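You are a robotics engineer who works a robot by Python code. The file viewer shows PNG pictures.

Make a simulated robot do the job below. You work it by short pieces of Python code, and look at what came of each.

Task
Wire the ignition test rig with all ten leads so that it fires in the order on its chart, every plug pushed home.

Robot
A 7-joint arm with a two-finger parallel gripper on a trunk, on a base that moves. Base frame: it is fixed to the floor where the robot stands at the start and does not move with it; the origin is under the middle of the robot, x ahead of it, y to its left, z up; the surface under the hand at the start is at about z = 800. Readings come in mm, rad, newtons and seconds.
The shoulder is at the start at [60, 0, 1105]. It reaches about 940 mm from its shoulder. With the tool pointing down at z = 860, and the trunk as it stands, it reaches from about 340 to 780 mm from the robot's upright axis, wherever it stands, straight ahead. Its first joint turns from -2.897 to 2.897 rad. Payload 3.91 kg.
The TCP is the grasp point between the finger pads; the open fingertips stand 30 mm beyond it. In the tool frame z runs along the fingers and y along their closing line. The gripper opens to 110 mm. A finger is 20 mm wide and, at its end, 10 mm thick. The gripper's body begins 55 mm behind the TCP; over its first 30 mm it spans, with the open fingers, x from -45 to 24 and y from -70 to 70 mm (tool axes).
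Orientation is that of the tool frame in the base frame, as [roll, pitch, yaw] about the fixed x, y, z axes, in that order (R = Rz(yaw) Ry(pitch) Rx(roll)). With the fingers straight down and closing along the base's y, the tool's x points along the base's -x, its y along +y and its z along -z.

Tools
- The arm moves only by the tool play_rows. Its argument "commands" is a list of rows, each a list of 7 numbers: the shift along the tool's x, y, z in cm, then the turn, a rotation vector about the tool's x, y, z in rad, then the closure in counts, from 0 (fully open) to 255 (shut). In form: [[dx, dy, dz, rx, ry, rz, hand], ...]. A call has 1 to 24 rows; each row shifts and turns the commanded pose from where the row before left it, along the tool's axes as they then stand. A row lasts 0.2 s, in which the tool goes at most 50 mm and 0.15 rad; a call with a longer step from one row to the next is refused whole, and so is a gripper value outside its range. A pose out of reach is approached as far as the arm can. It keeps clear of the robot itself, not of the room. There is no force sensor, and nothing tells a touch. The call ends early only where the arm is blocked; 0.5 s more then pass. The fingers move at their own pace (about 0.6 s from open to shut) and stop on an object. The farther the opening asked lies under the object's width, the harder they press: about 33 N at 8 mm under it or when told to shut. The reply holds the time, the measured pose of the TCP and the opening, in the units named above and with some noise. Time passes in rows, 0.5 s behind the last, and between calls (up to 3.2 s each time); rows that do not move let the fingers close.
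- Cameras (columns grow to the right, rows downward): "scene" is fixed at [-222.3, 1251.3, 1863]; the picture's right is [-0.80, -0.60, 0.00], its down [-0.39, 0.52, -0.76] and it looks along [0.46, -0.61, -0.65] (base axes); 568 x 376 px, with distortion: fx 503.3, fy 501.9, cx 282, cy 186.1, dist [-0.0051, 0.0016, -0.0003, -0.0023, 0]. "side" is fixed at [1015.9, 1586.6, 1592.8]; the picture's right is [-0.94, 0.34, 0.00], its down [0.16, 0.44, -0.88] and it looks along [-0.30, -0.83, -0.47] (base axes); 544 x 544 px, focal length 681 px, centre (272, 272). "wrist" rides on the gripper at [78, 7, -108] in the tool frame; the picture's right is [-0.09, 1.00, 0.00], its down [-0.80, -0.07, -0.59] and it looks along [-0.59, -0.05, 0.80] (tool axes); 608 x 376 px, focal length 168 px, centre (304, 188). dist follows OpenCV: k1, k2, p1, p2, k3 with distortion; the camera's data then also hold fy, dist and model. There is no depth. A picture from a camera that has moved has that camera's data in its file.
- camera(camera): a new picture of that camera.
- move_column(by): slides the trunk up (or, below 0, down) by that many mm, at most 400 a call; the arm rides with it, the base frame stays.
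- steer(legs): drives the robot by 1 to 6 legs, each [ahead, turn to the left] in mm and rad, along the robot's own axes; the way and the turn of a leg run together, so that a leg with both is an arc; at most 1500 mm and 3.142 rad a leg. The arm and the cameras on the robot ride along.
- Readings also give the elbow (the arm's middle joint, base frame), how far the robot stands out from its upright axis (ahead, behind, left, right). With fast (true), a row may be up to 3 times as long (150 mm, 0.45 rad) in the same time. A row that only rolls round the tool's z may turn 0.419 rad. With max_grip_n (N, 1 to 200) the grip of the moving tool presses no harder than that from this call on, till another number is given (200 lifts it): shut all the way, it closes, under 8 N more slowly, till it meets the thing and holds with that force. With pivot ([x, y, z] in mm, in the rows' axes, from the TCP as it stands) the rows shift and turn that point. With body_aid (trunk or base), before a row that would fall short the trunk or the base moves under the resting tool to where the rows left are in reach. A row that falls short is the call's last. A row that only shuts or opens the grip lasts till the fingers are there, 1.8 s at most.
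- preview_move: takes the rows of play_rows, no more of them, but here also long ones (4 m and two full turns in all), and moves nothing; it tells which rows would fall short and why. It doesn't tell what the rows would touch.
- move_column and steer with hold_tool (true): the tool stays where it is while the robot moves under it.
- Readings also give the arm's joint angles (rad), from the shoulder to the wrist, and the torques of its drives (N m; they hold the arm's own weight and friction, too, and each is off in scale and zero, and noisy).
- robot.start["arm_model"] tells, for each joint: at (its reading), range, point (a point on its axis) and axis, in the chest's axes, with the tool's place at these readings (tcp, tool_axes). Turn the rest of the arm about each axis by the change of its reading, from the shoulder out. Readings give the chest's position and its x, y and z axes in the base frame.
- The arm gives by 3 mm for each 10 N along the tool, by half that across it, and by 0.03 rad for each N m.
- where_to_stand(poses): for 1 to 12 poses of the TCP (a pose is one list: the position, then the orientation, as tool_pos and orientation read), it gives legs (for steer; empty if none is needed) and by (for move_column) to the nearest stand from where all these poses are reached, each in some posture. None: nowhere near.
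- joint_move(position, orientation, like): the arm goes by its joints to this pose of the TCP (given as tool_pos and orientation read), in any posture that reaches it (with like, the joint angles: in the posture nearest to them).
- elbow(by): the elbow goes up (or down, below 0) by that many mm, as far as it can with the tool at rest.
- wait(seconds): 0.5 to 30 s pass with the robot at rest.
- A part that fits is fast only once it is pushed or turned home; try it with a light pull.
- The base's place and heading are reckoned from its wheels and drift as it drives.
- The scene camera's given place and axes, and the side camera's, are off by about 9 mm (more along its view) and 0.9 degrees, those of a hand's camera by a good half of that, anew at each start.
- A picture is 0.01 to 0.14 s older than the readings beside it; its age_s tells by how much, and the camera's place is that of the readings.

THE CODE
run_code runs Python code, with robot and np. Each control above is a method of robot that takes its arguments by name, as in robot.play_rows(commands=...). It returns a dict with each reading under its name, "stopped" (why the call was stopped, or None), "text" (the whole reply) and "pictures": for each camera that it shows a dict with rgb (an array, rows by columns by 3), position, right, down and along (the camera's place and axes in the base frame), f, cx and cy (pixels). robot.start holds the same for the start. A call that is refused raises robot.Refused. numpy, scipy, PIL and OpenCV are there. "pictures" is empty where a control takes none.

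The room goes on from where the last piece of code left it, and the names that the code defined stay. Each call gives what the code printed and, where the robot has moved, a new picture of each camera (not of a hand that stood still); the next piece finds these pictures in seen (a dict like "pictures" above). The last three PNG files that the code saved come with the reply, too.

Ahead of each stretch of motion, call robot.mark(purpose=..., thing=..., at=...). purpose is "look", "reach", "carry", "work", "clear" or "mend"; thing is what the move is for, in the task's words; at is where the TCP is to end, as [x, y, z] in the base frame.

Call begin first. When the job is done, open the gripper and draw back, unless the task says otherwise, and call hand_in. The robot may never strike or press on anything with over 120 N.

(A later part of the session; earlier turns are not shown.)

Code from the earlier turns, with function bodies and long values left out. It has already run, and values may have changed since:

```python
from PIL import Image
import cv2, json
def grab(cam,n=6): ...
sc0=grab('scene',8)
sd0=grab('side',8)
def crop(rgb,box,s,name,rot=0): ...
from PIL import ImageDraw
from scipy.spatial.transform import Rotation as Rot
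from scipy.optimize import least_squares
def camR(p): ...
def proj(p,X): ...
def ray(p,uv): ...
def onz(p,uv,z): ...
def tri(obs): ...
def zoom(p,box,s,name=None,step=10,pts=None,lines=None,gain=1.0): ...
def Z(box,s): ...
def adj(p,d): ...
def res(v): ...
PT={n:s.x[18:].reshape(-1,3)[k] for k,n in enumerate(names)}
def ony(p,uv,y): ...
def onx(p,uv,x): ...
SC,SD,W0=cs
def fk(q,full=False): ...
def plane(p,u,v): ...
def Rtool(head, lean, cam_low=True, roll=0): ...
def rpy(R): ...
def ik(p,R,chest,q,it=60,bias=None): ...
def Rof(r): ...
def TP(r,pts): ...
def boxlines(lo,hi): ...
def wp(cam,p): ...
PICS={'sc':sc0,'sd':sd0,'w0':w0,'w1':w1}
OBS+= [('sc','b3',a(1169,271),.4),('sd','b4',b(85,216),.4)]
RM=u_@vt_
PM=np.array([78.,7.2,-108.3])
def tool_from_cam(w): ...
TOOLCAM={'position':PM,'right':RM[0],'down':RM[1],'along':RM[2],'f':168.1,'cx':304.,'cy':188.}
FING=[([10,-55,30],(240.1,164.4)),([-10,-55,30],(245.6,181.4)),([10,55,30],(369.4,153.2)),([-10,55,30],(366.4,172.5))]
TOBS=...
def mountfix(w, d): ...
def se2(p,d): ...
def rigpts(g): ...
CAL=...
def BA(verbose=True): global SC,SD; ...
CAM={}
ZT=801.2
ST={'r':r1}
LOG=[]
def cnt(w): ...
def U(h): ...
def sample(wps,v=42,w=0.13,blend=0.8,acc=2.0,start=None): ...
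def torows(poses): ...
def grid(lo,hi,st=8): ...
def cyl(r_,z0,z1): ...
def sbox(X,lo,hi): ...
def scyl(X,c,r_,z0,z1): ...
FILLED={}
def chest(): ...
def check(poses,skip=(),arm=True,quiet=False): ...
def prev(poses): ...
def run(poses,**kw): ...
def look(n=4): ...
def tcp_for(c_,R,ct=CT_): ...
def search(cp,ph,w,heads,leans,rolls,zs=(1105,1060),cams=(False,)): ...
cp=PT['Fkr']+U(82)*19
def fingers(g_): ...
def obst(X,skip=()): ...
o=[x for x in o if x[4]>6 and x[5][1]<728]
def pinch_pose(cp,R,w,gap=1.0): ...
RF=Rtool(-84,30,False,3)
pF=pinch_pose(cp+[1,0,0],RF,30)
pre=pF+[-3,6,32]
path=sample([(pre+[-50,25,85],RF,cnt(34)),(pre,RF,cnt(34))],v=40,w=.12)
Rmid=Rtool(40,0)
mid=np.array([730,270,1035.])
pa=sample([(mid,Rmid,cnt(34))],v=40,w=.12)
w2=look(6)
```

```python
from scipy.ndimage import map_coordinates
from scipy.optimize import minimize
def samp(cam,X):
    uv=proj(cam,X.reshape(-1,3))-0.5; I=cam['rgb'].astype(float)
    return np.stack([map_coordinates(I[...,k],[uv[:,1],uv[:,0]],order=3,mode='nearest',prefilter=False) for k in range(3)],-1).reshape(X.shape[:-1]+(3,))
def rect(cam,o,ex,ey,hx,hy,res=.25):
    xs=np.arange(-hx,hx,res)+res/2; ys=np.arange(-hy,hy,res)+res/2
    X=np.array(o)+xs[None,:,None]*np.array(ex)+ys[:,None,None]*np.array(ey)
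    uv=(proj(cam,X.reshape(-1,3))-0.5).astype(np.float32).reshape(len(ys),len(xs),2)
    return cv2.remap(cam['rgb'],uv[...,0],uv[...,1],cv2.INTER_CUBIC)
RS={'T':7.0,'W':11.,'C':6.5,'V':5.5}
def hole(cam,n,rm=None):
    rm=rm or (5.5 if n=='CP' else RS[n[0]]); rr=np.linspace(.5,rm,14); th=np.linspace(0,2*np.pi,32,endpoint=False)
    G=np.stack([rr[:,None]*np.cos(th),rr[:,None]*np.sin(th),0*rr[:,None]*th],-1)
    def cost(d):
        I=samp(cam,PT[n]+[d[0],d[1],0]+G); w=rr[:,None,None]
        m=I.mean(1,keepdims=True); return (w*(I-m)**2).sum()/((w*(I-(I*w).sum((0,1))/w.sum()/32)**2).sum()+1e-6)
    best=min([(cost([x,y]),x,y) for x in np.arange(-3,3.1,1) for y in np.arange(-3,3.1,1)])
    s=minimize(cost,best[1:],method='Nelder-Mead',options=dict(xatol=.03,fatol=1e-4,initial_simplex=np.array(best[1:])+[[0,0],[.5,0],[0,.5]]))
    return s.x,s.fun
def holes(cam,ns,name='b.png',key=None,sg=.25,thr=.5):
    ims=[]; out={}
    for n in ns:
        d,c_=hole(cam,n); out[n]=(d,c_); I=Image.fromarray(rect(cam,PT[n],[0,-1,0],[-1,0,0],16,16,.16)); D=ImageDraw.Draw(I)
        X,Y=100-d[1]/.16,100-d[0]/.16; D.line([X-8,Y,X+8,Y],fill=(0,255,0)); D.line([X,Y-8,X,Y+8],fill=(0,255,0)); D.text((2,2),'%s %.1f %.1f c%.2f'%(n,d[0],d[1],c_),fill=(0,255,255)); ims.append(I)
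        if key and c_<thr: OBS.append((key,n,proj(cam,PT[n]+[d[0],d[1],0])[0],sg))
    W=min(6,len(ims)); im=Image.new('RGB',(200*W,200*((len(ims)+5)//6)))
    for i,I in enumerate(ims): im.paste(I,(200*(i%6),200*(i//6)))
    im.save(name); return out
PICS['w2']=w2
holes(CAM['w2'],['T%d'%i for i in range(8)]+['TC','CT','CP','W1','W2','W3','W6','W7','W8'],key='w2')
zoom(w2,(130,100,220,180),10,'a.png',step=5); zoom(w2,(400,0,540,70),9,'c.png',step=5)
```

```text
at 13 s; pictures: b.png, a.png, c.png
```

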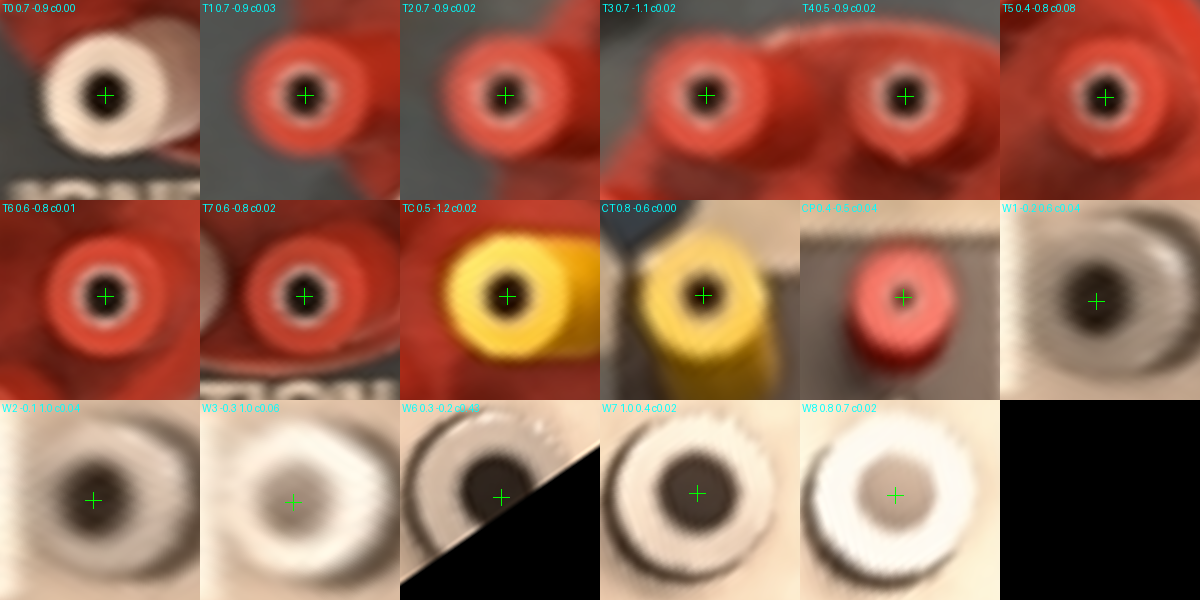

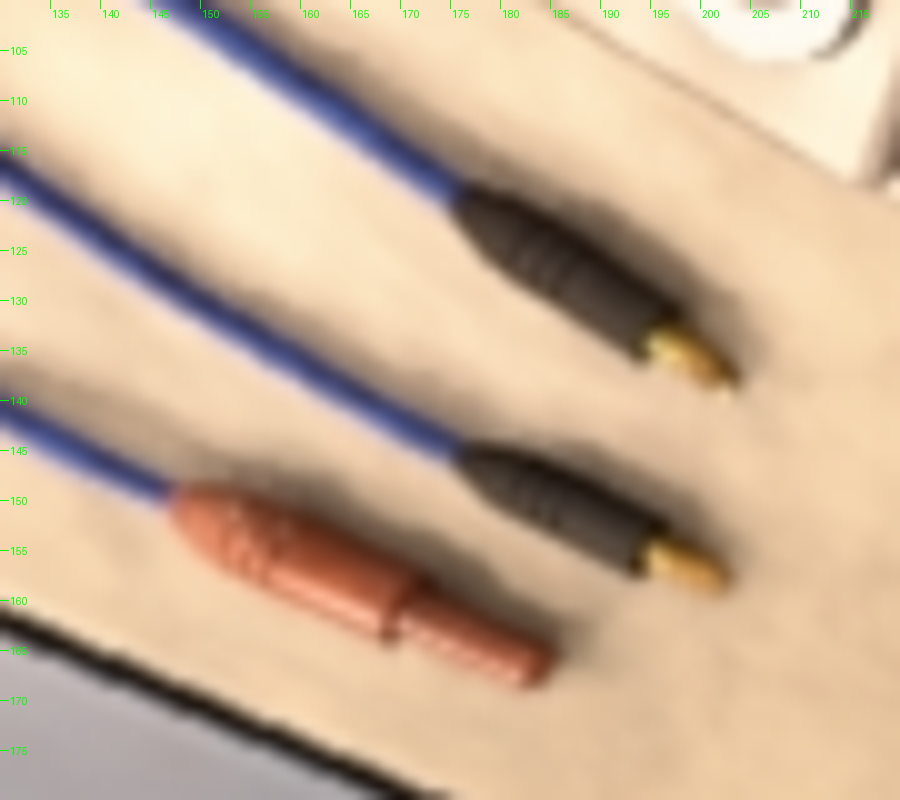

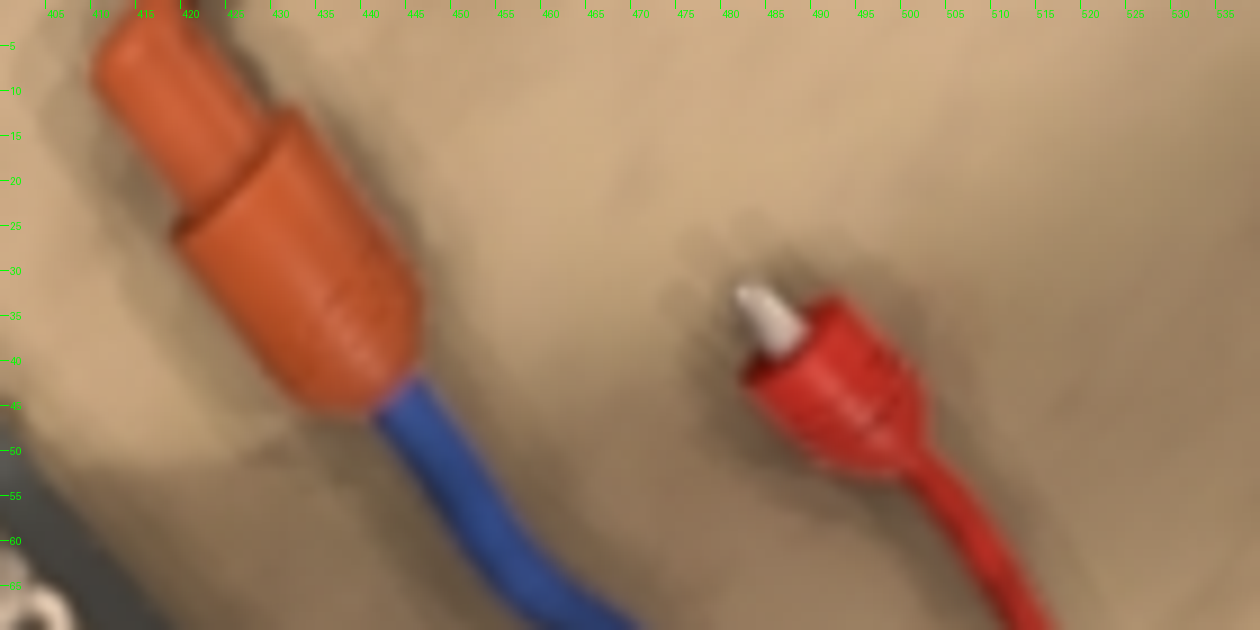

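```python
OBS[:]=[o for o in OBS if not(o[0]=='w2' and o[1]=='W6')]
k=Z((130,100),10); k2=Z((400,0),9)
for n,o,s_ in [('Fkr',k(457,200),.6),('Fkt',k(740,385),.6),('Gkr',k(457,457),.6),('Gkt',k(733,585),.6),('Hor',k(172,498),.6),('Hot',k(545,671),.6),('Aor',k2(393,392),1.2),('R1r',k2(912,462),1.)]: OBS.append(('w2',n,o,s_))
BA()
for n in ['V','CP','CT','TC','W1','W8','Fkt','Fkr','Gkt','Gkr','Hot','Hor']: print(n,PT[n])
```

```text
cost 71.8 n 493
sc [ 7.92 -3.43  6.57 -0.27 -0.1  -0.26] sd [-2.2   2.89 -1.35 -0.46  0.27  0.02] 
mount [-3.65 -0.04  8.65  0.15 -0.1   0.29] +- [0.49 0.41 0.56 0.09 0.11 0.14] odo [-19.83   6.51   0.09] {}
rig [695.71 334.55   0.   -24.86   0.19  41.78   2.75 912.27 919.56  51.89 198.62 876.32] +- [0.72 0.73 0.   0.2  0.3  0.15 0.   0.81 0.91 0.19 0.49 0.87] yaw 0.23986976235107094 phase 157.48176933359755
w0 [ 0.02  0.    0.15 -0.12 -0.05 -0.02]
w1 [-0.1  -0.1  -0.03  0.04 -0.02 -0.03]
w2 [ 0.01  0.14 -0.09  0.09  0.06  0.09]
sc rms 0.22 []
sd rms 0.2 []
w0 rms 0.24 []
w1 rms 0.36 [('Y1t', array([-1.7,  0.3]))]
w2 rms 0.31 []
table z 800.6493458069175
V [785.08 445.54 874.26]
CP [790.03 205.57 881.33]
CT [787.72 253.42 897.21]
TC [670.85 334.64 919.56]
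W1 [617.05 532.84 876.32]
W8 [774.37 136.26 876.32]
Fkt [881.28 129.8  809.51]
Fkr [874.93  77.61 807.72]
Gkt [928.26 140.58 808.74]
Gkr [928.93  87.93 807.77]
Hot [971.68 113.78 809.16]
Hor [971.83  41.47 810.11]
at 13 s; pictures: none, as the robot has not moved
```

```python
ZT=800.7
cp=PT['Fkr']+U(83)*19
pF=pinch_pose(cp,RF,30); pre=pF+[-2,5,28]
path=sample([(pre+[-25,25,70],RF,cnt(32)),(pre,RF,cnt(32))],v=40,w=.12)
check(path); run(path); w3=look(6); CAM['w3']=mountfix(w3,CAL['m'])
def top(cam,c_,hx=50,hy=40,name='a.png',head=90,res=.1,pts=(),step=10):
    # top view on the plane z=c_[2]; picture right = heading
    ex=U(head); ey=U(head-90); I=Image.fromarray(rect(cam,c_,ex,ey,hx,hy,res)); D=ImageDraw.Draw(I)
    for x in range(-int(hx//step)*step,int(hx)+1,step): X=(x+hx)/res; D.line([X,0,X,10],fill=(0,255,0)); D.text((X+2,10),str(x),fill=(0,255,0)); D.line([X,hy/res-3,X,hy/res+3],fill=(0,255,0))
    for y in range(-int(hy//step)*step,int(hy)+1,step): Y=(y+hy)/res; D.line([0,Y,10,Y],fill=(0,255,0)); D.text((12,Y-5),str(y),fill=(0,255,0)); D.line([hx/res-3,Y,hx/res+3,Y],fill=(0,255,0))
    for p in pts:
        X=((p-c_)@ex+hx)/res; Y=((p-c_)@ey+hy)/res; D.ellipse([X-4,Y-4,X+4,Y+4],outline=(0,255,255))
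    if name: I.save(name)
    return I
top(CAM['w3'],np.r_[cp[:2],ZT+7.5],head=83)
holes(CAM['w3'],['W5','W6','W7','W8','CP'])
```

```text
14 rows; nearest [(('body', 'blockR'), (23.5, 13)), (('fing', 'blockR'), (28.3, 10)), (('fing', 'table'), (28.9, 13)), (('body', 'W8'), (31.0, 13)), (('fing', 'plate'), (31.3, 13)), (('body', 'coil'), (31.3, 13))]
 q end [ 0.14  1.34 -0.    0.68 -0.58  1.03 -1.5   0.01  0.  ] 
 min [ 0.11  0.67 -0.01  0.68 -0.59  1.01 -1.5   0.    0.  ] 
 max [ 0.14  1.34  0.07  1.43 -0.07  1.1  -0.73  0.04  0.01]  max step [0.01 0.09 0.01 0.11 0.06 0.02 0.08]
t 16.3 cmd [872.72 114.27 861.95] err [-1.52  0.73 -1.45] [ 0.11 -0.1   0.02] w 32.5 q [0.145, 1.339, -0.005, 0.677, -0.579, 1.03, -1.497] chest z 1105.1 elbow [520.7, 255.8, 1154.1]
 cam-derived err [-2.74  0.82 -0.31] [ 0.25 -0.01  0.01]
at 16 s; pictures: scene, wrist, side, a.png, b.png
```

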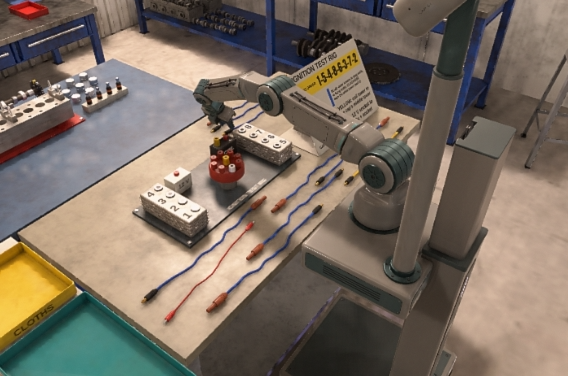

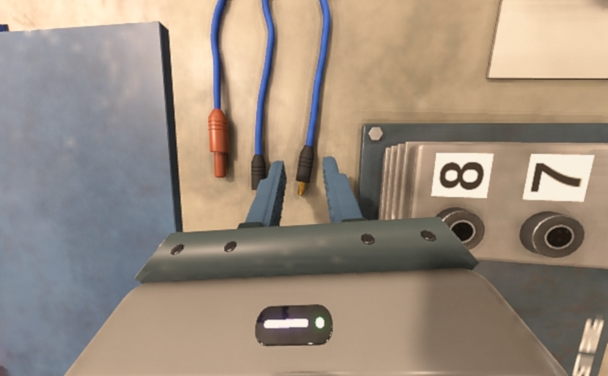

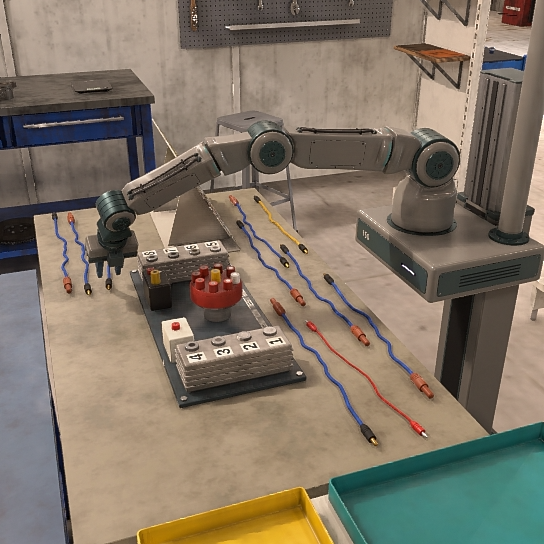

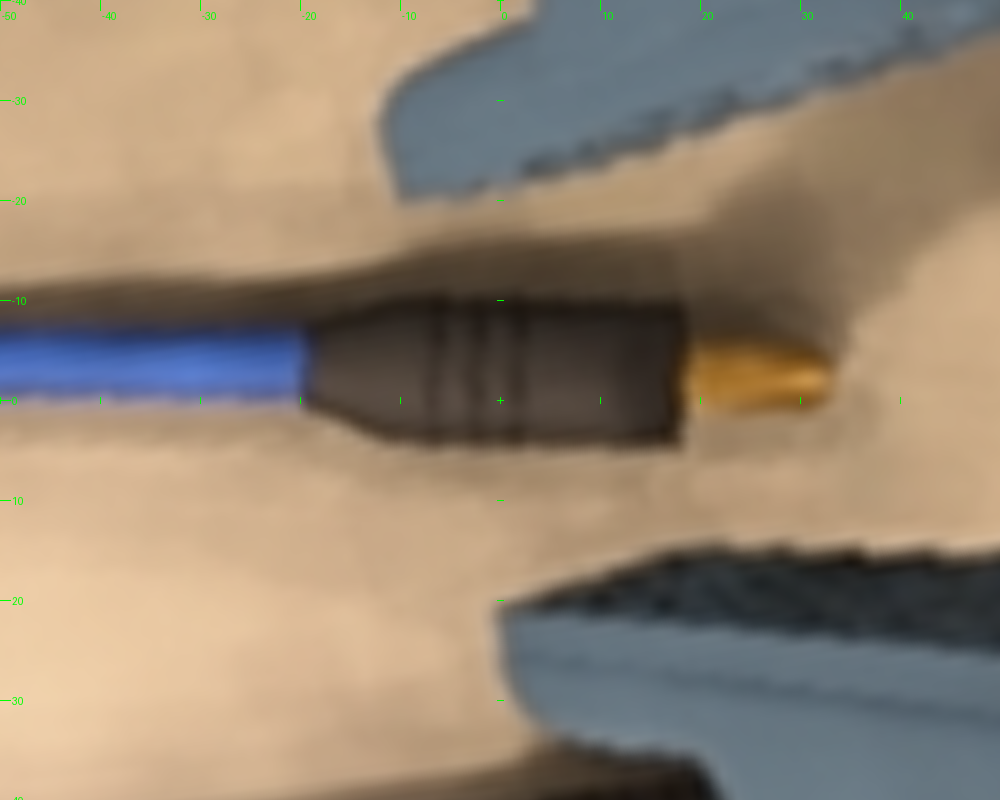

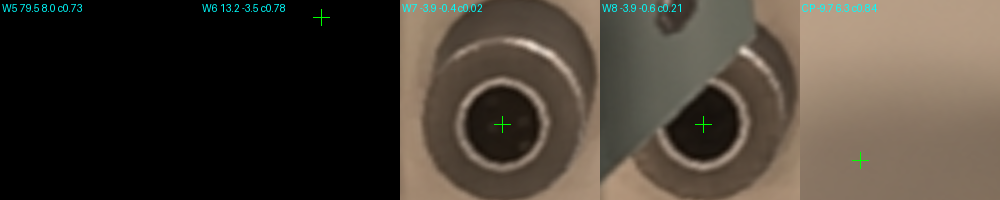

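```python
print(tool_from_cam(seen['wrist'])[0]-ST['P'], tool_from_cam(w3)[0]-ST['P'], seen['wrist']['age_s'])
w=robot.camera(camera='wrist')['pictures']['wrist']; print(tool_from_cam(w)[0]-ST['P'],w['age_s'], np.abs(w['rgb'].astype(float)-w3['rgb']).mean())
for i in range(2):
    r=robot.wait(seconds=0.5); w=robot.camera(camera='wrist')['pictures']['wrist']
    print(r['t'],np.array(r['tool_pos'])-ST['P'],tool_from_cam(w)[0]-ST['P'],r['joint angles'],r['chest position'],r['robot x, y, heading'],r['joint torques'], hole(mountfix(w,CAL['m']),'W7'))
```

```text
[-2.74  0.82 -0.31] [-2.74  0.82 -0.31] 0.136
[-2.74  0.82 -0.31] 0.136 4.972791853303471
16.8 [-1.72  0.63 -0.95] [-2.91  0.76  0.1 ] [0.145, 1.337, -0.007, 0.681, -0.579, 1.028, -1.496] [87.3, 297.3, 1105.1] [85.6, 294.2, 0.027] [0.1, -26.94, 0.2, -7.55, -0.56, -0.05, 0.08] (array([-4.7 , -0.06]), np.float64(0.02774449284087167))
17.3 [-1.62  0.63 -0.95] [-2.91  0.76  0.2 ] [0.145, 1.337, -0.007, 0.681, -0.579, 1.028, -1.496] [87.3, 297.3, 1105.1] [85.6, 294.2, 0.027] [0.18, -26.53, 0.22, -7.88, -0.56, -0.03, 0.07] (array([-4.72, -0.08]), np.float64(0.025212979986568393))
at 17 s; pictures: scene, wrist, side
```

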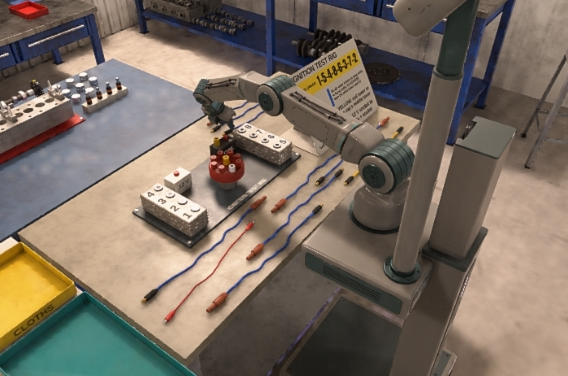

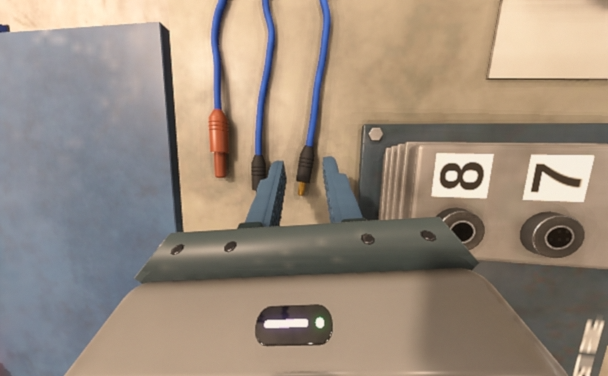

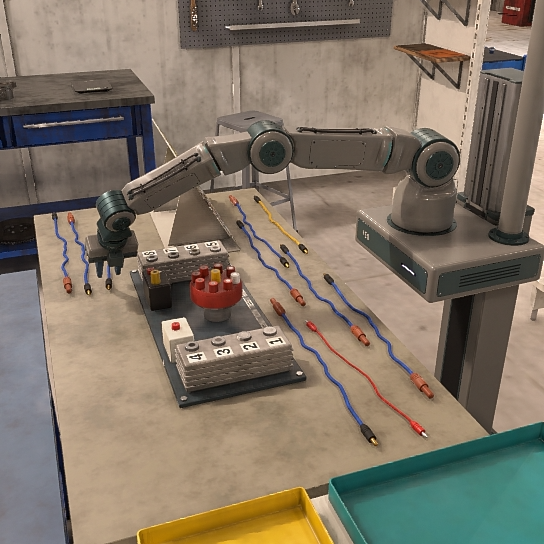

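```python
def blend(w,r=None,cmd=None):
    r=r or ST['r']; cmd=cmd or (ST['P'],ST['R'])
    p1,R1=tool_from_cam(w); p=(p1+np.array(r['tool_pos'])+cmd[0])/3; R=Rot.from_matrix([R1,Rof(r),cmd[1]]).mean(weights=[1,1,.4]).as_matrix()
    q=dict(w); q['position']=p+R@PM; q['right'],q['down'],q['along']=RM@R.T; return q
w3=blend(grab('wrist',6),r); w2=blend(w2,LOG[0][2],LOG[0][:2]); PICS['w2']=w2
def hold(g_,n=1): return [(ST['P'].copy(),ST['R'].copy(),g_)]*n
path=sample([(pF+[.5,0,0],RF,cnt(32))],v=14,acc=1.5)
path+= [(path[-1][0],path[-1][1],255)]
check(path); run(path)
w4=blend(grab('wrist',4)); zoom(w4,(230,110,380,230),7,'a.png')
```

```text
5 rows; nearest [(('fing', 'table'), (0.9, 3)), (('body', 'blockR'), (8.3, 3)), (('body', 'W8'), (23.1, 2)), (('fing', 'plate'), (23.6, 3)), (('body', 'coil'), (27.2, 4)), (('fing', 'blockR'), (35.2, 3))]
 q end [ 0.15  1.41 -0.01  0.61 -0.58  1.03 -1.5   0.04  0.  ] 
 min [ 0.14  1.35 -0.01  0.61 -0.58  1.03 -1.5   0.    0.  ] 
 max [ 0.15  1.41 -0.01  0.67 -0.58  1.03 -1.5   0.04  0.  ]  max step [0.   0.03 0.   0.03 0.   0.   0.  ]
t 18.8 cmd [875.22 109.27 833.95] err [0.18 0.43 0.35] [ 0.11 -0.1  -0.04] w 14.0 q [0.154, 1.421, -0.005, 0.585, -0.578, 1.037, -1.51] chest z 1105.2 elbow [525.2, 252.8, 1126.4]
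at 19 s; pictures: scene, wrist, side, a.png
```

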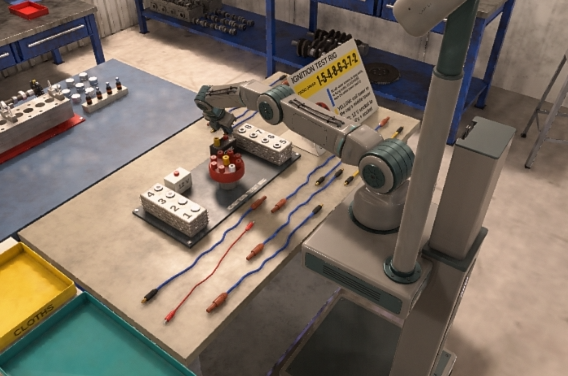

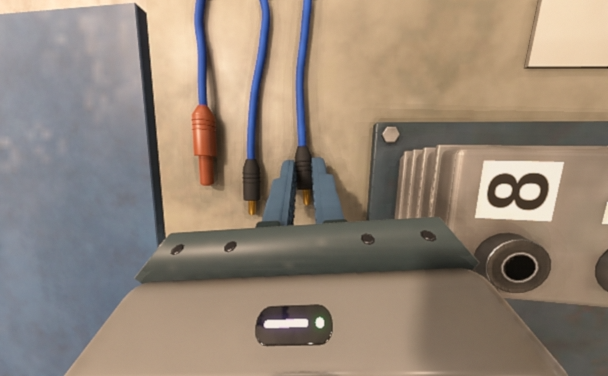

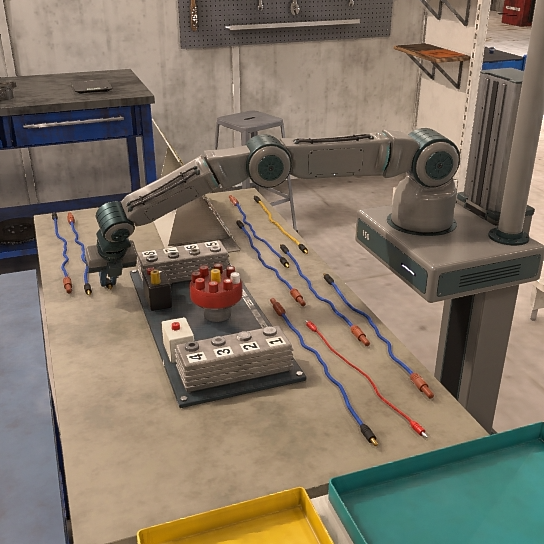

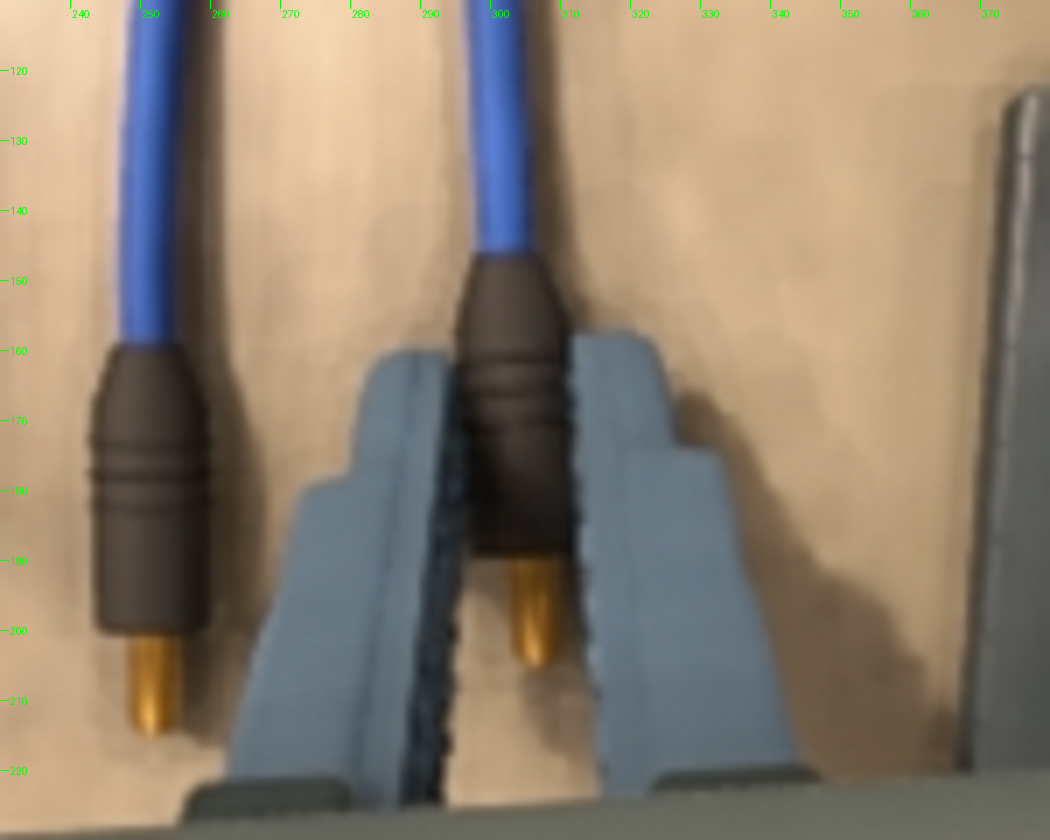

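```python
robot.mark(purpose="carry",thing="far blue lead",at=[597,727,835])
Rend=Rtool(-25,30,False); pend=pinch_pose([612,722],Rend,30,gap=3)
wps=[(pF+[0,15,85],Rtool(-78,32,False),255),([876,350,925],Rtool(-45,36,False),255),([878,610,915],Rtool(-8,38,False),255),([830,690,905],Rtool(-2,36,False),255),(pend+[40,-5,40],Rend,255),(pend,Rend,255,.5)]
path=sample(wps,v=40,w=.12,blend=.7); check(path); print(pend,[p[0].round() for p in path[::3]])
```

```text
27 rows; nearest [(('fing', 'table'), (3.0, 26)), (('body', 'blockR'), (9.6, 0)), (('body', 'W8'), (24.1, 0)), (('body', 'coil'), (28.8, 0)), (('fing', 'plate'), (36.9, 0)), (('body', 'CP'), (39.5, 0))]
 q end [-0.86  1.04  0.05  1.43 -0.87  0.75 -1.11  0.02  0.  ] 
 min [-0.86  1.02 -0.01  0.62 -0.92  0.66 -1.92  0.    0.  ] 
 max [ 0.15  1.39  0.19  1.43 -0.58  1.04 -1.11  0.03  0.  ]  max step [0.06 0.08 0.04 0.1  0.03 0.06 0.14]
[600.22 727.49 834.68] [array([875., 111., 844.]), array([875., 157., 918.]), array([876., 272., 923.]), array([876., 389., 923.]), array([877., 506., 919.]), array([868., 620., 913.]), array([795., 695., 899.]), array([682., 715., 881.]), array([614., 726., 848.])]
at 19 s; pictures: none, as the robot has not moved
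```

```python
run(path)
def both(name='a.png',b1=(60,70,330,340),b2=(0,190,400,480)):
    A=zoom(seen_('scene'),b1,4,step=20); B=zoom(seen_('side'),b2,3.2,step=20); A.save('a.png'); B.save('b.png')
LAST={}
def seen_(c_):
    LAST[c_]=grab(c_,4); return LAST[c_]
both()
```

```text
t 25.3 cmd [600.22 727.49 834.68] err [ 0.88  0.51 -0.38] [ 0.04 -0.11  0.01] w 14.0 q [-0.869, 1.047, 0.031, 1.428, -0.864, 0.74, -1.119] chest z 1105.2 elbow [363.0, 571.1, 1262.9]
at 25 s; pictures: scene, wrist, side, a.png, b.png
```

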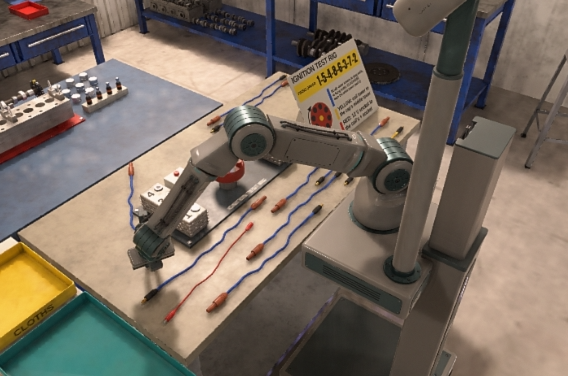

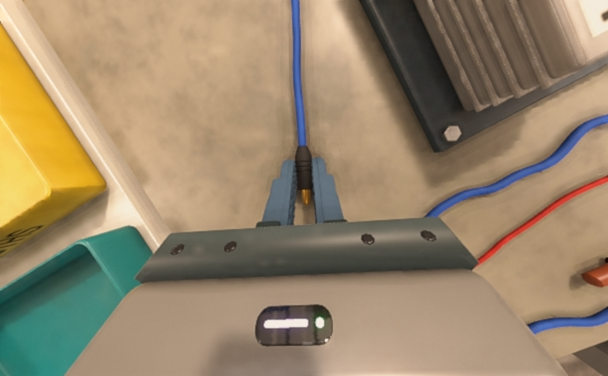

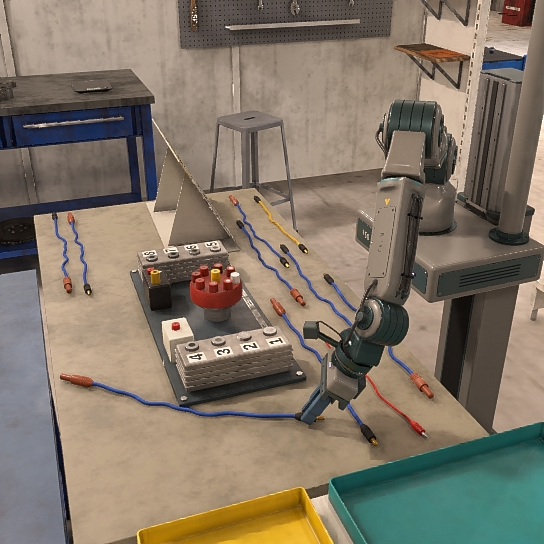

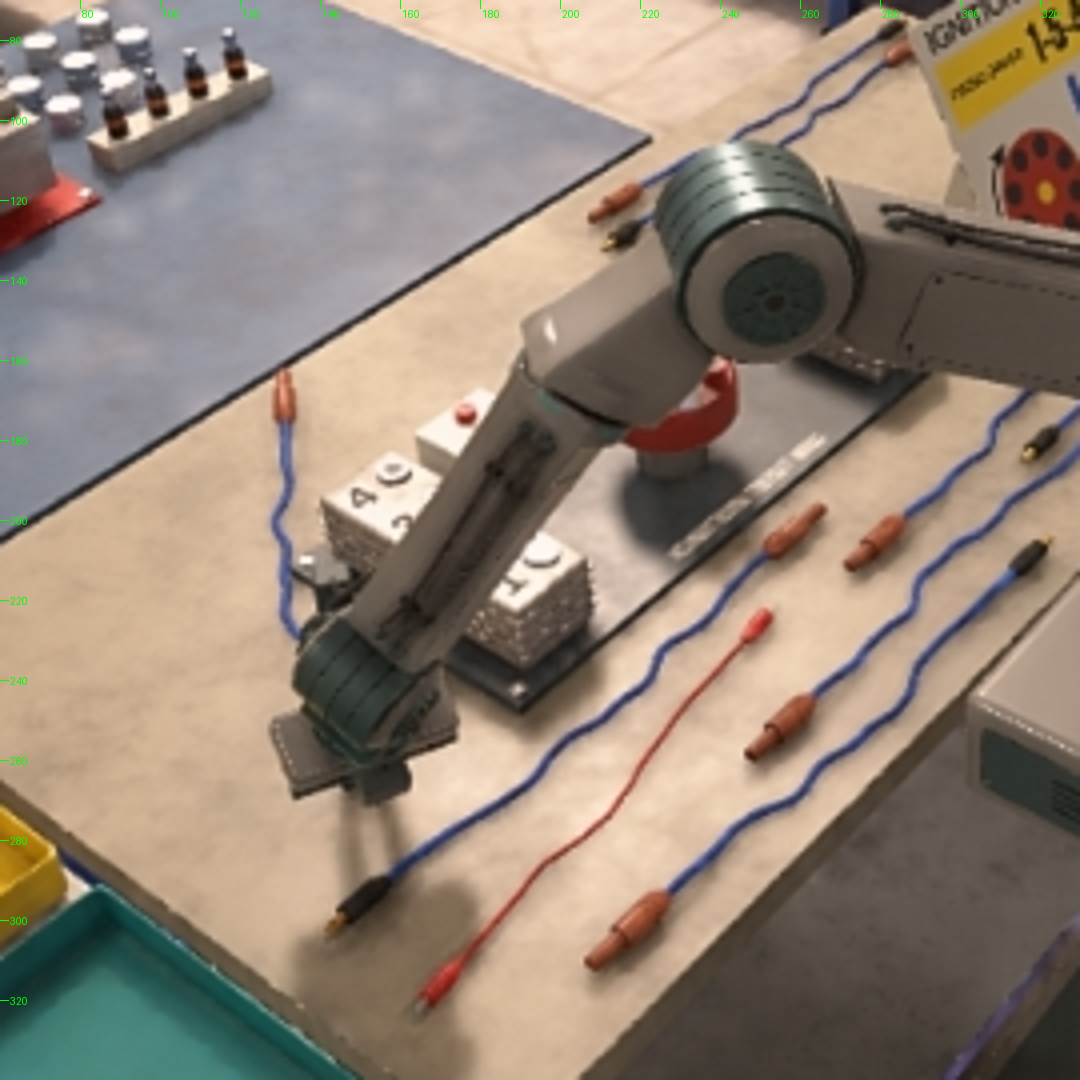

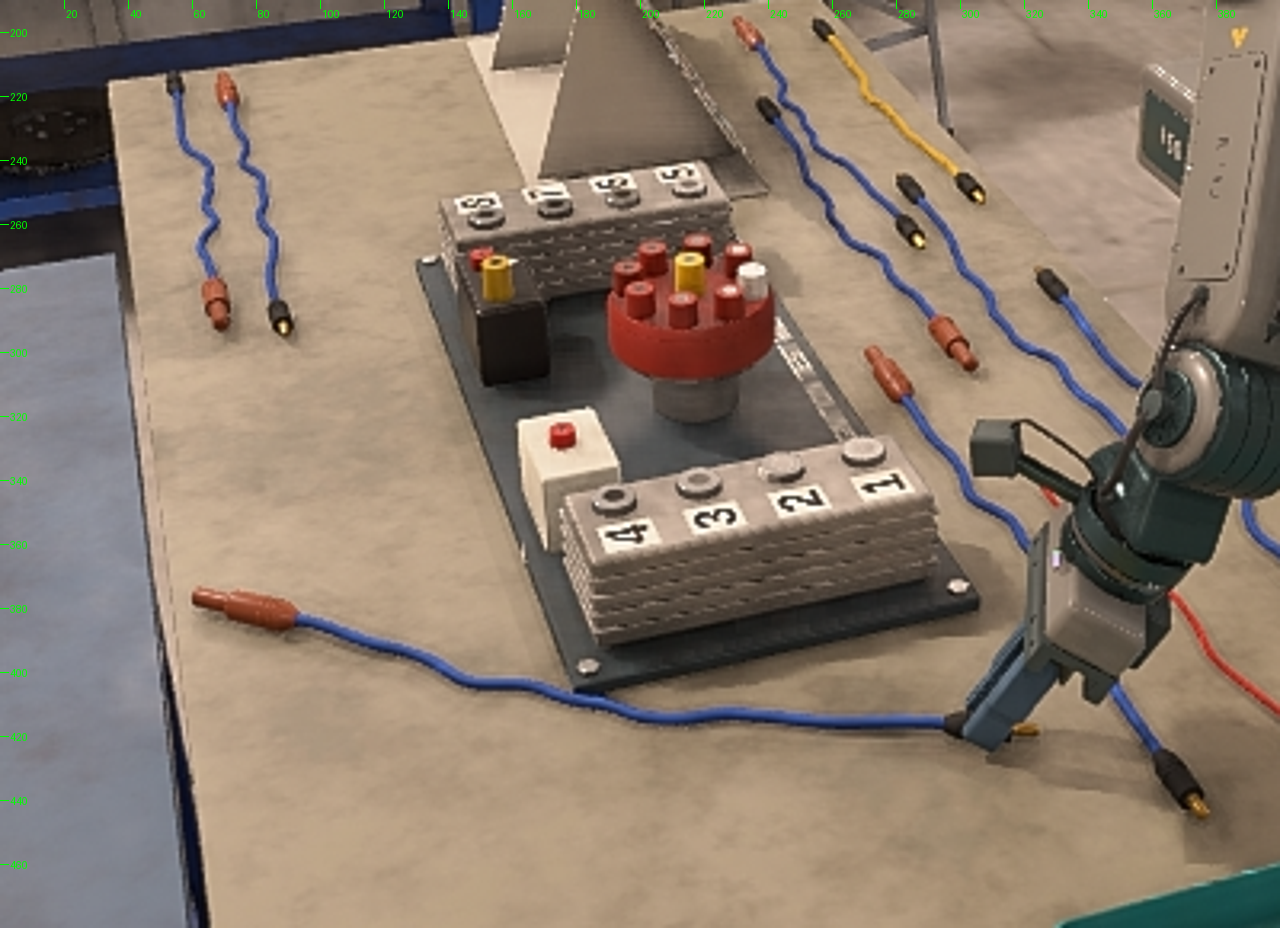

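```python
w5=blend(grab('wrist',4))
for k_,w in (('w3',w3),('w4',w4),('w5',w5)): PICS[k_]=w; CAM[k_]=mountfix(w,CAL['m'])
ims=[top(CAM[k_],np.array([950,80,ZT+8.5]),70,45,None,90,.125) for k_ in ('w3','w4')]
im=Image.new('RGB',(1120,1440)); im.paste(ims[0],(0,0)); im.paste(ims[1],(0,720)); im.save('a.png')
ims=[top(CAM[k_],PT[n],15,15,None,90,.1,step=5) for k_,n in (('w3','b4'),('w4','b4'),('w5','b1'))]
im=Image.new('RGB',(900,300)); [im.paste(I,(300*i,0)) for i,I in enumerate(ims)]; im.save('b.png')
print(holes(CAM['w3'],['W7'],'c.png',key='w3'),holes(CAM['w4'],['W8'],'c.png',key='w4'))
```

```text
{'W7': (array([-2.68, -0.45]), np.float64(0.025544921995127465))} {'W8': (array([-2.13,  0.17]), np.float64(0.03120224386183464))}
at 25 s; pictures: a.png, b.png, c.png
```

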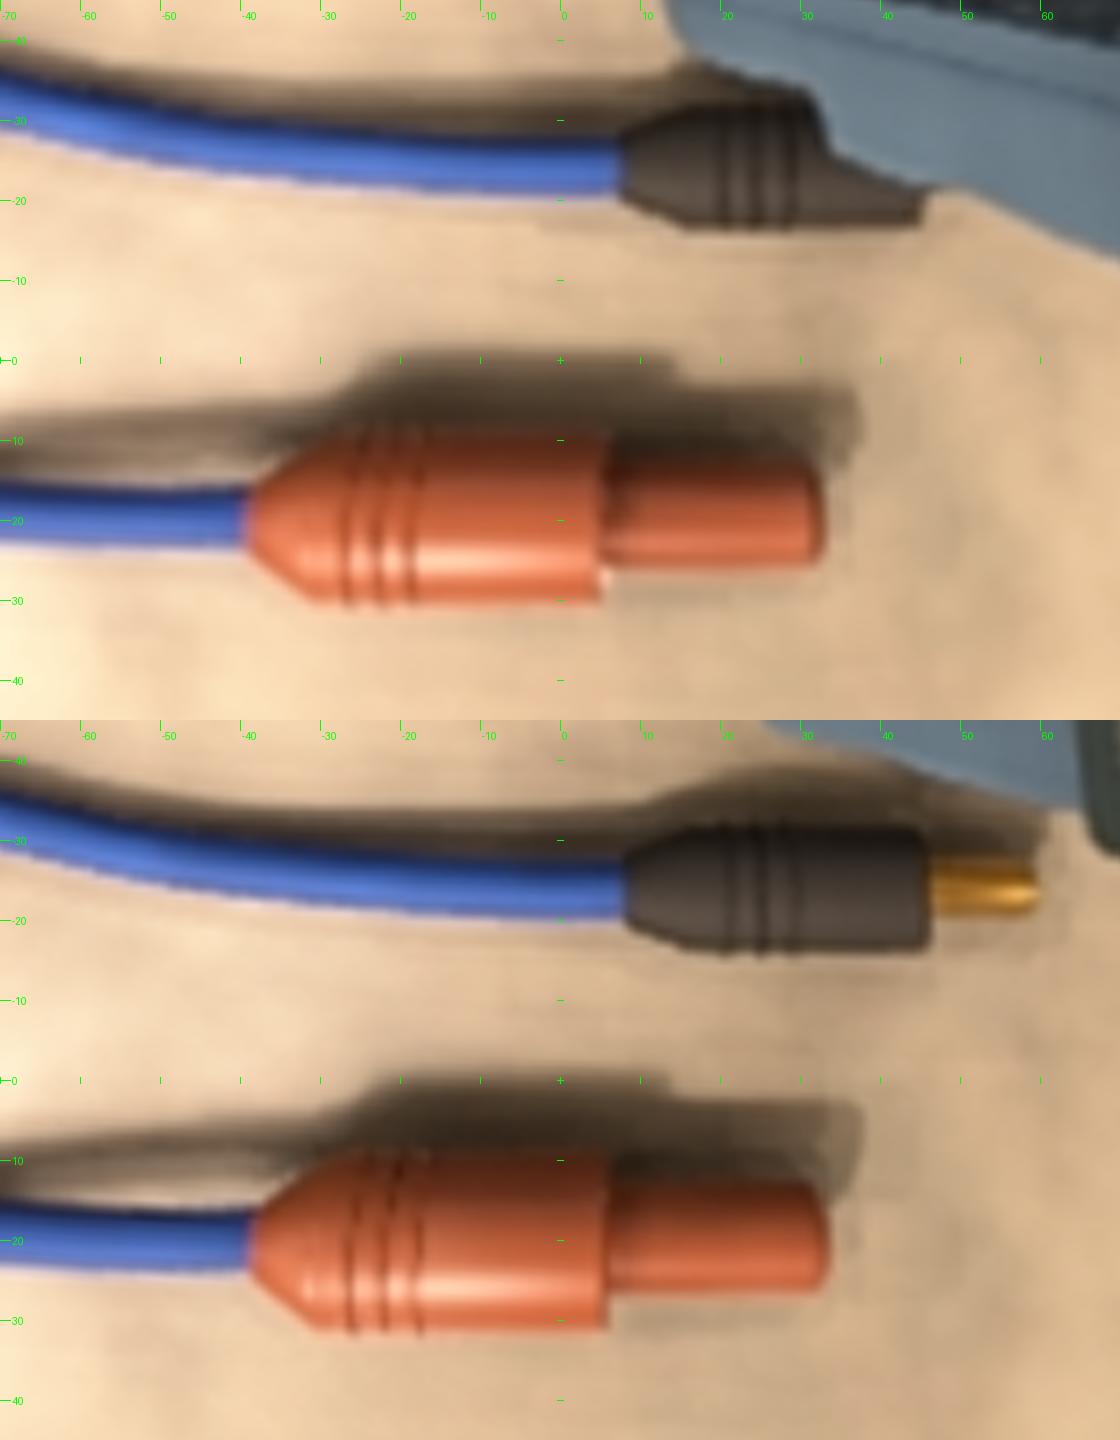

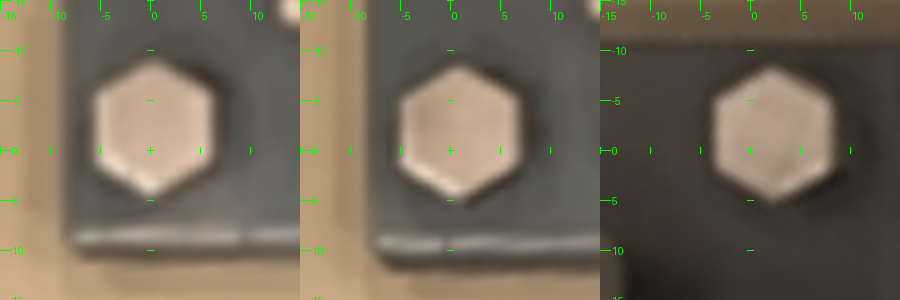

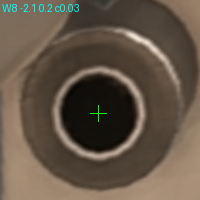

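```python
def addtop(key,n,c_,head,x,y,sg=.4):
    X=np.array(c_)+U(head)*x+U(head-90)*y; OBS.append((key,n,proj(CAM[key],X)[0],sg))
c0=[950,80,ZT+8.5]
for k_,n,x,y in [('w3','Gkr',7.4,-23.8),('w3','Hor',-39.6,19.5),('w3','Hot',33,19.3),('w4','Gkr',8,-23.6),('w4','Gkt',60,-23.6),('w4','Hor',-39,20),('w4','Hot',33.6,19.7)]: addtop(k_,n,c0,90,x,y,.6)
addtop('w3','b4',PT['b4'],90,.3,-2.3); addtop('w4','b4',PT['b4'],90,.8,-1.9); addtop('w5','b1',PT['b1'],90,2.3,-1.6)
import inspect
PRI=np.array([.8,.8,.8,.002,.002,.002])
def BA(verbose=True):
    global SC,SD
    rn=list(rigpts(CAL['g'])); free=sorted({o[1] for o in OBS}-set(rn)); wk=[k for k in PICS if k[0]=='w']
    for n in free:
        if n not in PT: PT[n]=tri([(CAM[k],o) for k,m,o,_ in OBS if m==n])[0]
    v0=np.r_[CAL['sc'],CAL['sd'],CAL['m'],CAL['o'],CAL['g'],np.zeros(6*len(wk)),np.ravel([PT[n] for n in free])]
    by={k:[o for o in OBS if o[0]==k] for k in PICS}
    UV={k:np.array([o[2] for o in by[k]]) for k in PICS}; SG={k:np.array([o[3] for o in by[k]])[:,None] for k in PICS}
    lp=[n for n in free if len(n)==3 and n[0] in 'ABCDEFGHYR']; rad=np.array([{'k':7.2,'o':9.4}.get(n[1],7.2 if n[0]=='Y' else 6) for n in lp])
    def unpack(v):
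        C={'sc':se2(adj(sc0,v[0:6]),v[18:21]),'sd':se2(adj(sd0,v[6:12]),v[18:21])}; N={}
        for i,k in enumerate(wk):
            w=mountfix(PICS[k],v[33+6*i:39+6*i])
            if k=='w0': w=se2(w,v[18:21])
            N[k]=w; C[k]=mountfix(w,v[12:18])
        D=rigpts(v[21:33]); D.update(zip(free,v[33+6*len(wk):].reshape(-1,3))); return C,N,D
    def res(v):
        C,N,D=unpack(v); r=[v[0:3]/7,v[3:6]/.011,v[6:9]/7,v[9:12]/.011,v[12:15]/4,v[15:18]/.006,v[18:20]/30,[v[20]/.05]]
        r.append((v[33:33+6*len(wk)].reshape(-1,6)/PRI).ravel())
        for k in PICS:
            if by[k]: r.append(((proj(C[k],[D[o[1]] for o in by[k]])-UV[k])/SG[k]).ravel())
        tc=adj(TOOLCAM,v[12:18]); r.append(((proj(tc,[f_[0] for f_ in FING])-[f_[1] for f_ in FING])/0.5).ravel())
        for k,wn,x,uv,sg in TOBS:
            p,R=tool_from_cam(N[wn]); r.append((proj(C[k],p+R@x)[0]-uv)/sg)
        z=np.array([D[n][2] for n in lp])-rad; r.append((z-z.mean())/1.); r.append([(z.mean()-800)/5])
        return np.concatenate(r)
    s=least_squares(res,v0,loss='soft_l1',f_scale=1.5,x_scale='jac',max_nfev=12); v=s.x
    CAL.update(sc=v[0:6],sd=v[6:12],m=v[12:18],o=v[18:21],g=v[21:33])
    C,N,D=unpack(v); PT.update(D); CAM.update(C); SC,SD=C['sc'],C['sd']
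    sd_=np.sqrt(np.diag(np.linalg.pinv(s.jac.T@s.jac))); dg=np.array([1,1,1,57.3,57.3,57.3])
    print('cost',round(s.cost,1),'n',len(s.fun),'mount',v[12:18]*dg,'+-',sd_[12:18]*dg,'odo',v[18:21]*[1,1,57.3])
    print('rig',v[21:33],'+-',sd_[21:33], 'yaw',np.degrees(v[23]),'phase',np.degrees(v[27]))
    for k in PICS:
        if by[k]:
            e_=proj(C[k],[D[o[1]] for o in by[k]])-UV[k]; bad=[(by[k][i][1],e_[i].round(1)) for i in range(len(e_)) if np.abs(e_[i]).max()>2.5*SG[k][i]]
            print(k,'rms',np.sqrt((e_**2).mean()).round(2),bad,(v[33+6*wk.index(k):39+6*wk.index(k)]*dg) if k in wk else '')
    print('table z',np.mean(np.array([D[n][2] for n in lp])-rad))
BA()
for n in ['V','CP','CT','TC','W1','W8','Gkt','Gkr','Hot','Hor']: print(n,PT[n])
RG=Rtool(-68,42,False,4); pG=pinch_pose([926.3,107],RG,32)
p0=ST['P'].copy(); R0_=ST['R'].copy()
path=hold(cnt(32))+sample([(p0+[-5,0,70],R0_,cnt(32)),([640,640,975],Rtool(-32,33,False),cnt(32)),([830,270,985],Rtool(-58,40,False,2),cnt(34)),(pG+[-12,14,75],RG,cnt(34)),(pG,RG,cnt(34),.45)],v=42,w=.12,blend=.6)
path=[(p,R,max(min(g_,cnt(32)),cnt(34))) for p,R,g_ in path]
check(path); prev(path); print(pG)
```

```text
cost 84.3 n 535 mount [-3.62 -0.07  8.64  0.14 -0.1   0.29] +- [0.48 0.39 0.55 0.08 0.11 0.12] odo [-19.83   6.6    0.09]
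rig [695.69 334.52   0.   -24.81   0.14  41.82   2.75 912.2  919.48  51.92 198.64 876.45] +- [0.64 0.61 0.   0.19 0.3  0.14 0.   0.72 0.84 0.17 0.37 0.72] yaw 0.24162722772148346 phase 157.50853148944137
sc rms 0.22 [] 
sd rms 0.21 [] 
w0 rms 0.27 [] [-0.01  0.32 -0.37 -0.05 -0.04 -0.02]
w1 rms 0.36 [('Y1t', array([-1.7,  0.3]))] [-0.1  -0.17 -0.03  0.02 -0.01 -0.02]
w2 rms 0.31 [] [0.09 0.06 0.06 0.01 0.02 0.06]
w3 rms 0.12 [] [-0.28 -1.89  0.06  0.08 -0.02  0.08]
w4 rms 0.11 [] [ 0.03 -1.53  0.24  0.07  0.02  0.01]
w5 rms 0.18 [] [ 1.51  0.36  0.21 -0.    0.08 -0.06]
table z 800.8264398801341
V [785.03 445.44 874.14]
CP [790.07 205.49 881.36]
CT [787.78 253.31 897.21]
TC [670.87 334.55 919.48]
W1 [616.96 532.83 876.45]
W8 [774.41 136.21 876.45]
Gkt [928.4  140.26 808.52]
Gkr [928.86  87.9  807.75]
Hot [971.59 113.62 809.15]
Hor [971.41  41.28 809.97]
26 rows; nearest [(('fing', 'table'), (0.9, 25)), (('body', 'coil'), (27.3, 25)), (('body', 'blockR'), (33.8, 25)), (('body', 'table'), (40.5, 25)), (('body', 'CP'), (43.3, 24)), (('body', 'plate'), (45.4, 25))]
 q end [ 0.07  1.47 -0.14  0.57 -0.69  0.85 -1.56  0.    0.  ] 
 min [-0.87  0.72 -0.17  0.57 -0.86  0.72 -1.56  0.    0.  ] 
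 max [ 0.07  1.47  0.06  1.65 -0.69  0.85 -1.12  0.05  0.01]  max step [0.06 0.1  0.03 0.14 0.02 0.03 0.03]
every row is in reach
[918.53 122.63 832.43]
at 25 s; pictures: scene, wrist, side
```

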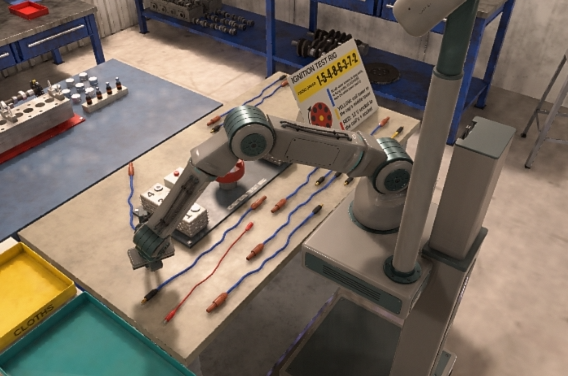

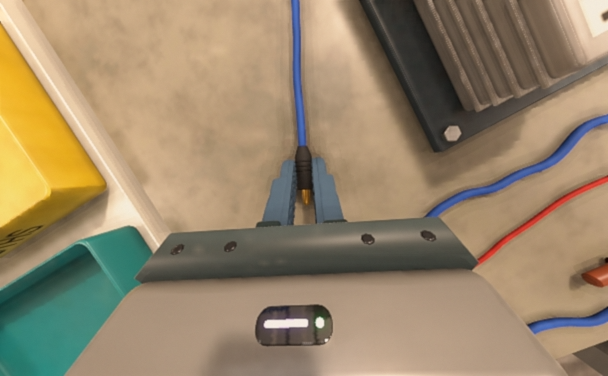

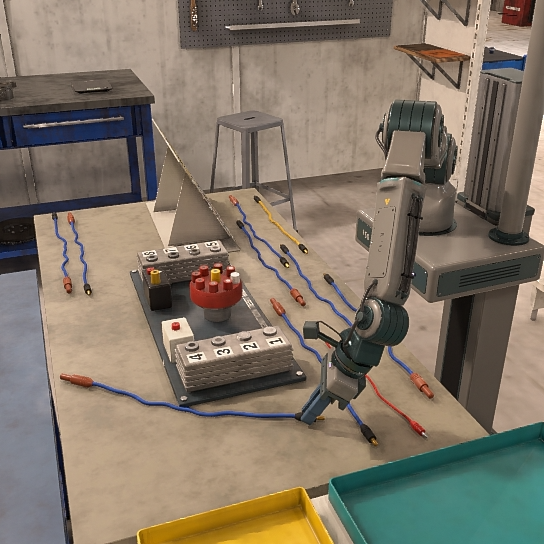

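```python
ZT=800.8
robot.mark(purpose="clear",thing="far blue lead",at=[round(x) for x in p0+[-5,0,70]])
run(path[:1])
robot.mark(purpose="reach",thing="second far blue lead's black plug",at=[round(x) for x in pG])
if run(path[1:]+[(pG,RG,255)]):
    w6=blend(grab('wrist',2)); zoom(w6,(230,110,380,230),5,'a.png')
```

```text
t 25.8 cmd [600.22 727.49 834.68] err [-0.92  1.11 -2.78] [ 0.04 -0.11  0.01] w 32.1 q [-0.873, 1.049, 0.03, 1.431, -0.864, 0.737, -1.114] chest z 1105.1 elbow [361.0, 571.8, 1261.9]
t 32.3 cmd [918.53 122.63 832.43] err [-0.33  0.77  0.37] [-0.31 -0.    0.  ] w 13.9 q [0.072, 1.478, -0.12, 0.552, -0.71, 0.859, -1.555] chest z 1105.2 elbow [527.2, 280.2, 1104.1]
at 32 s; pictures: scene, wrist, side, a.png
```

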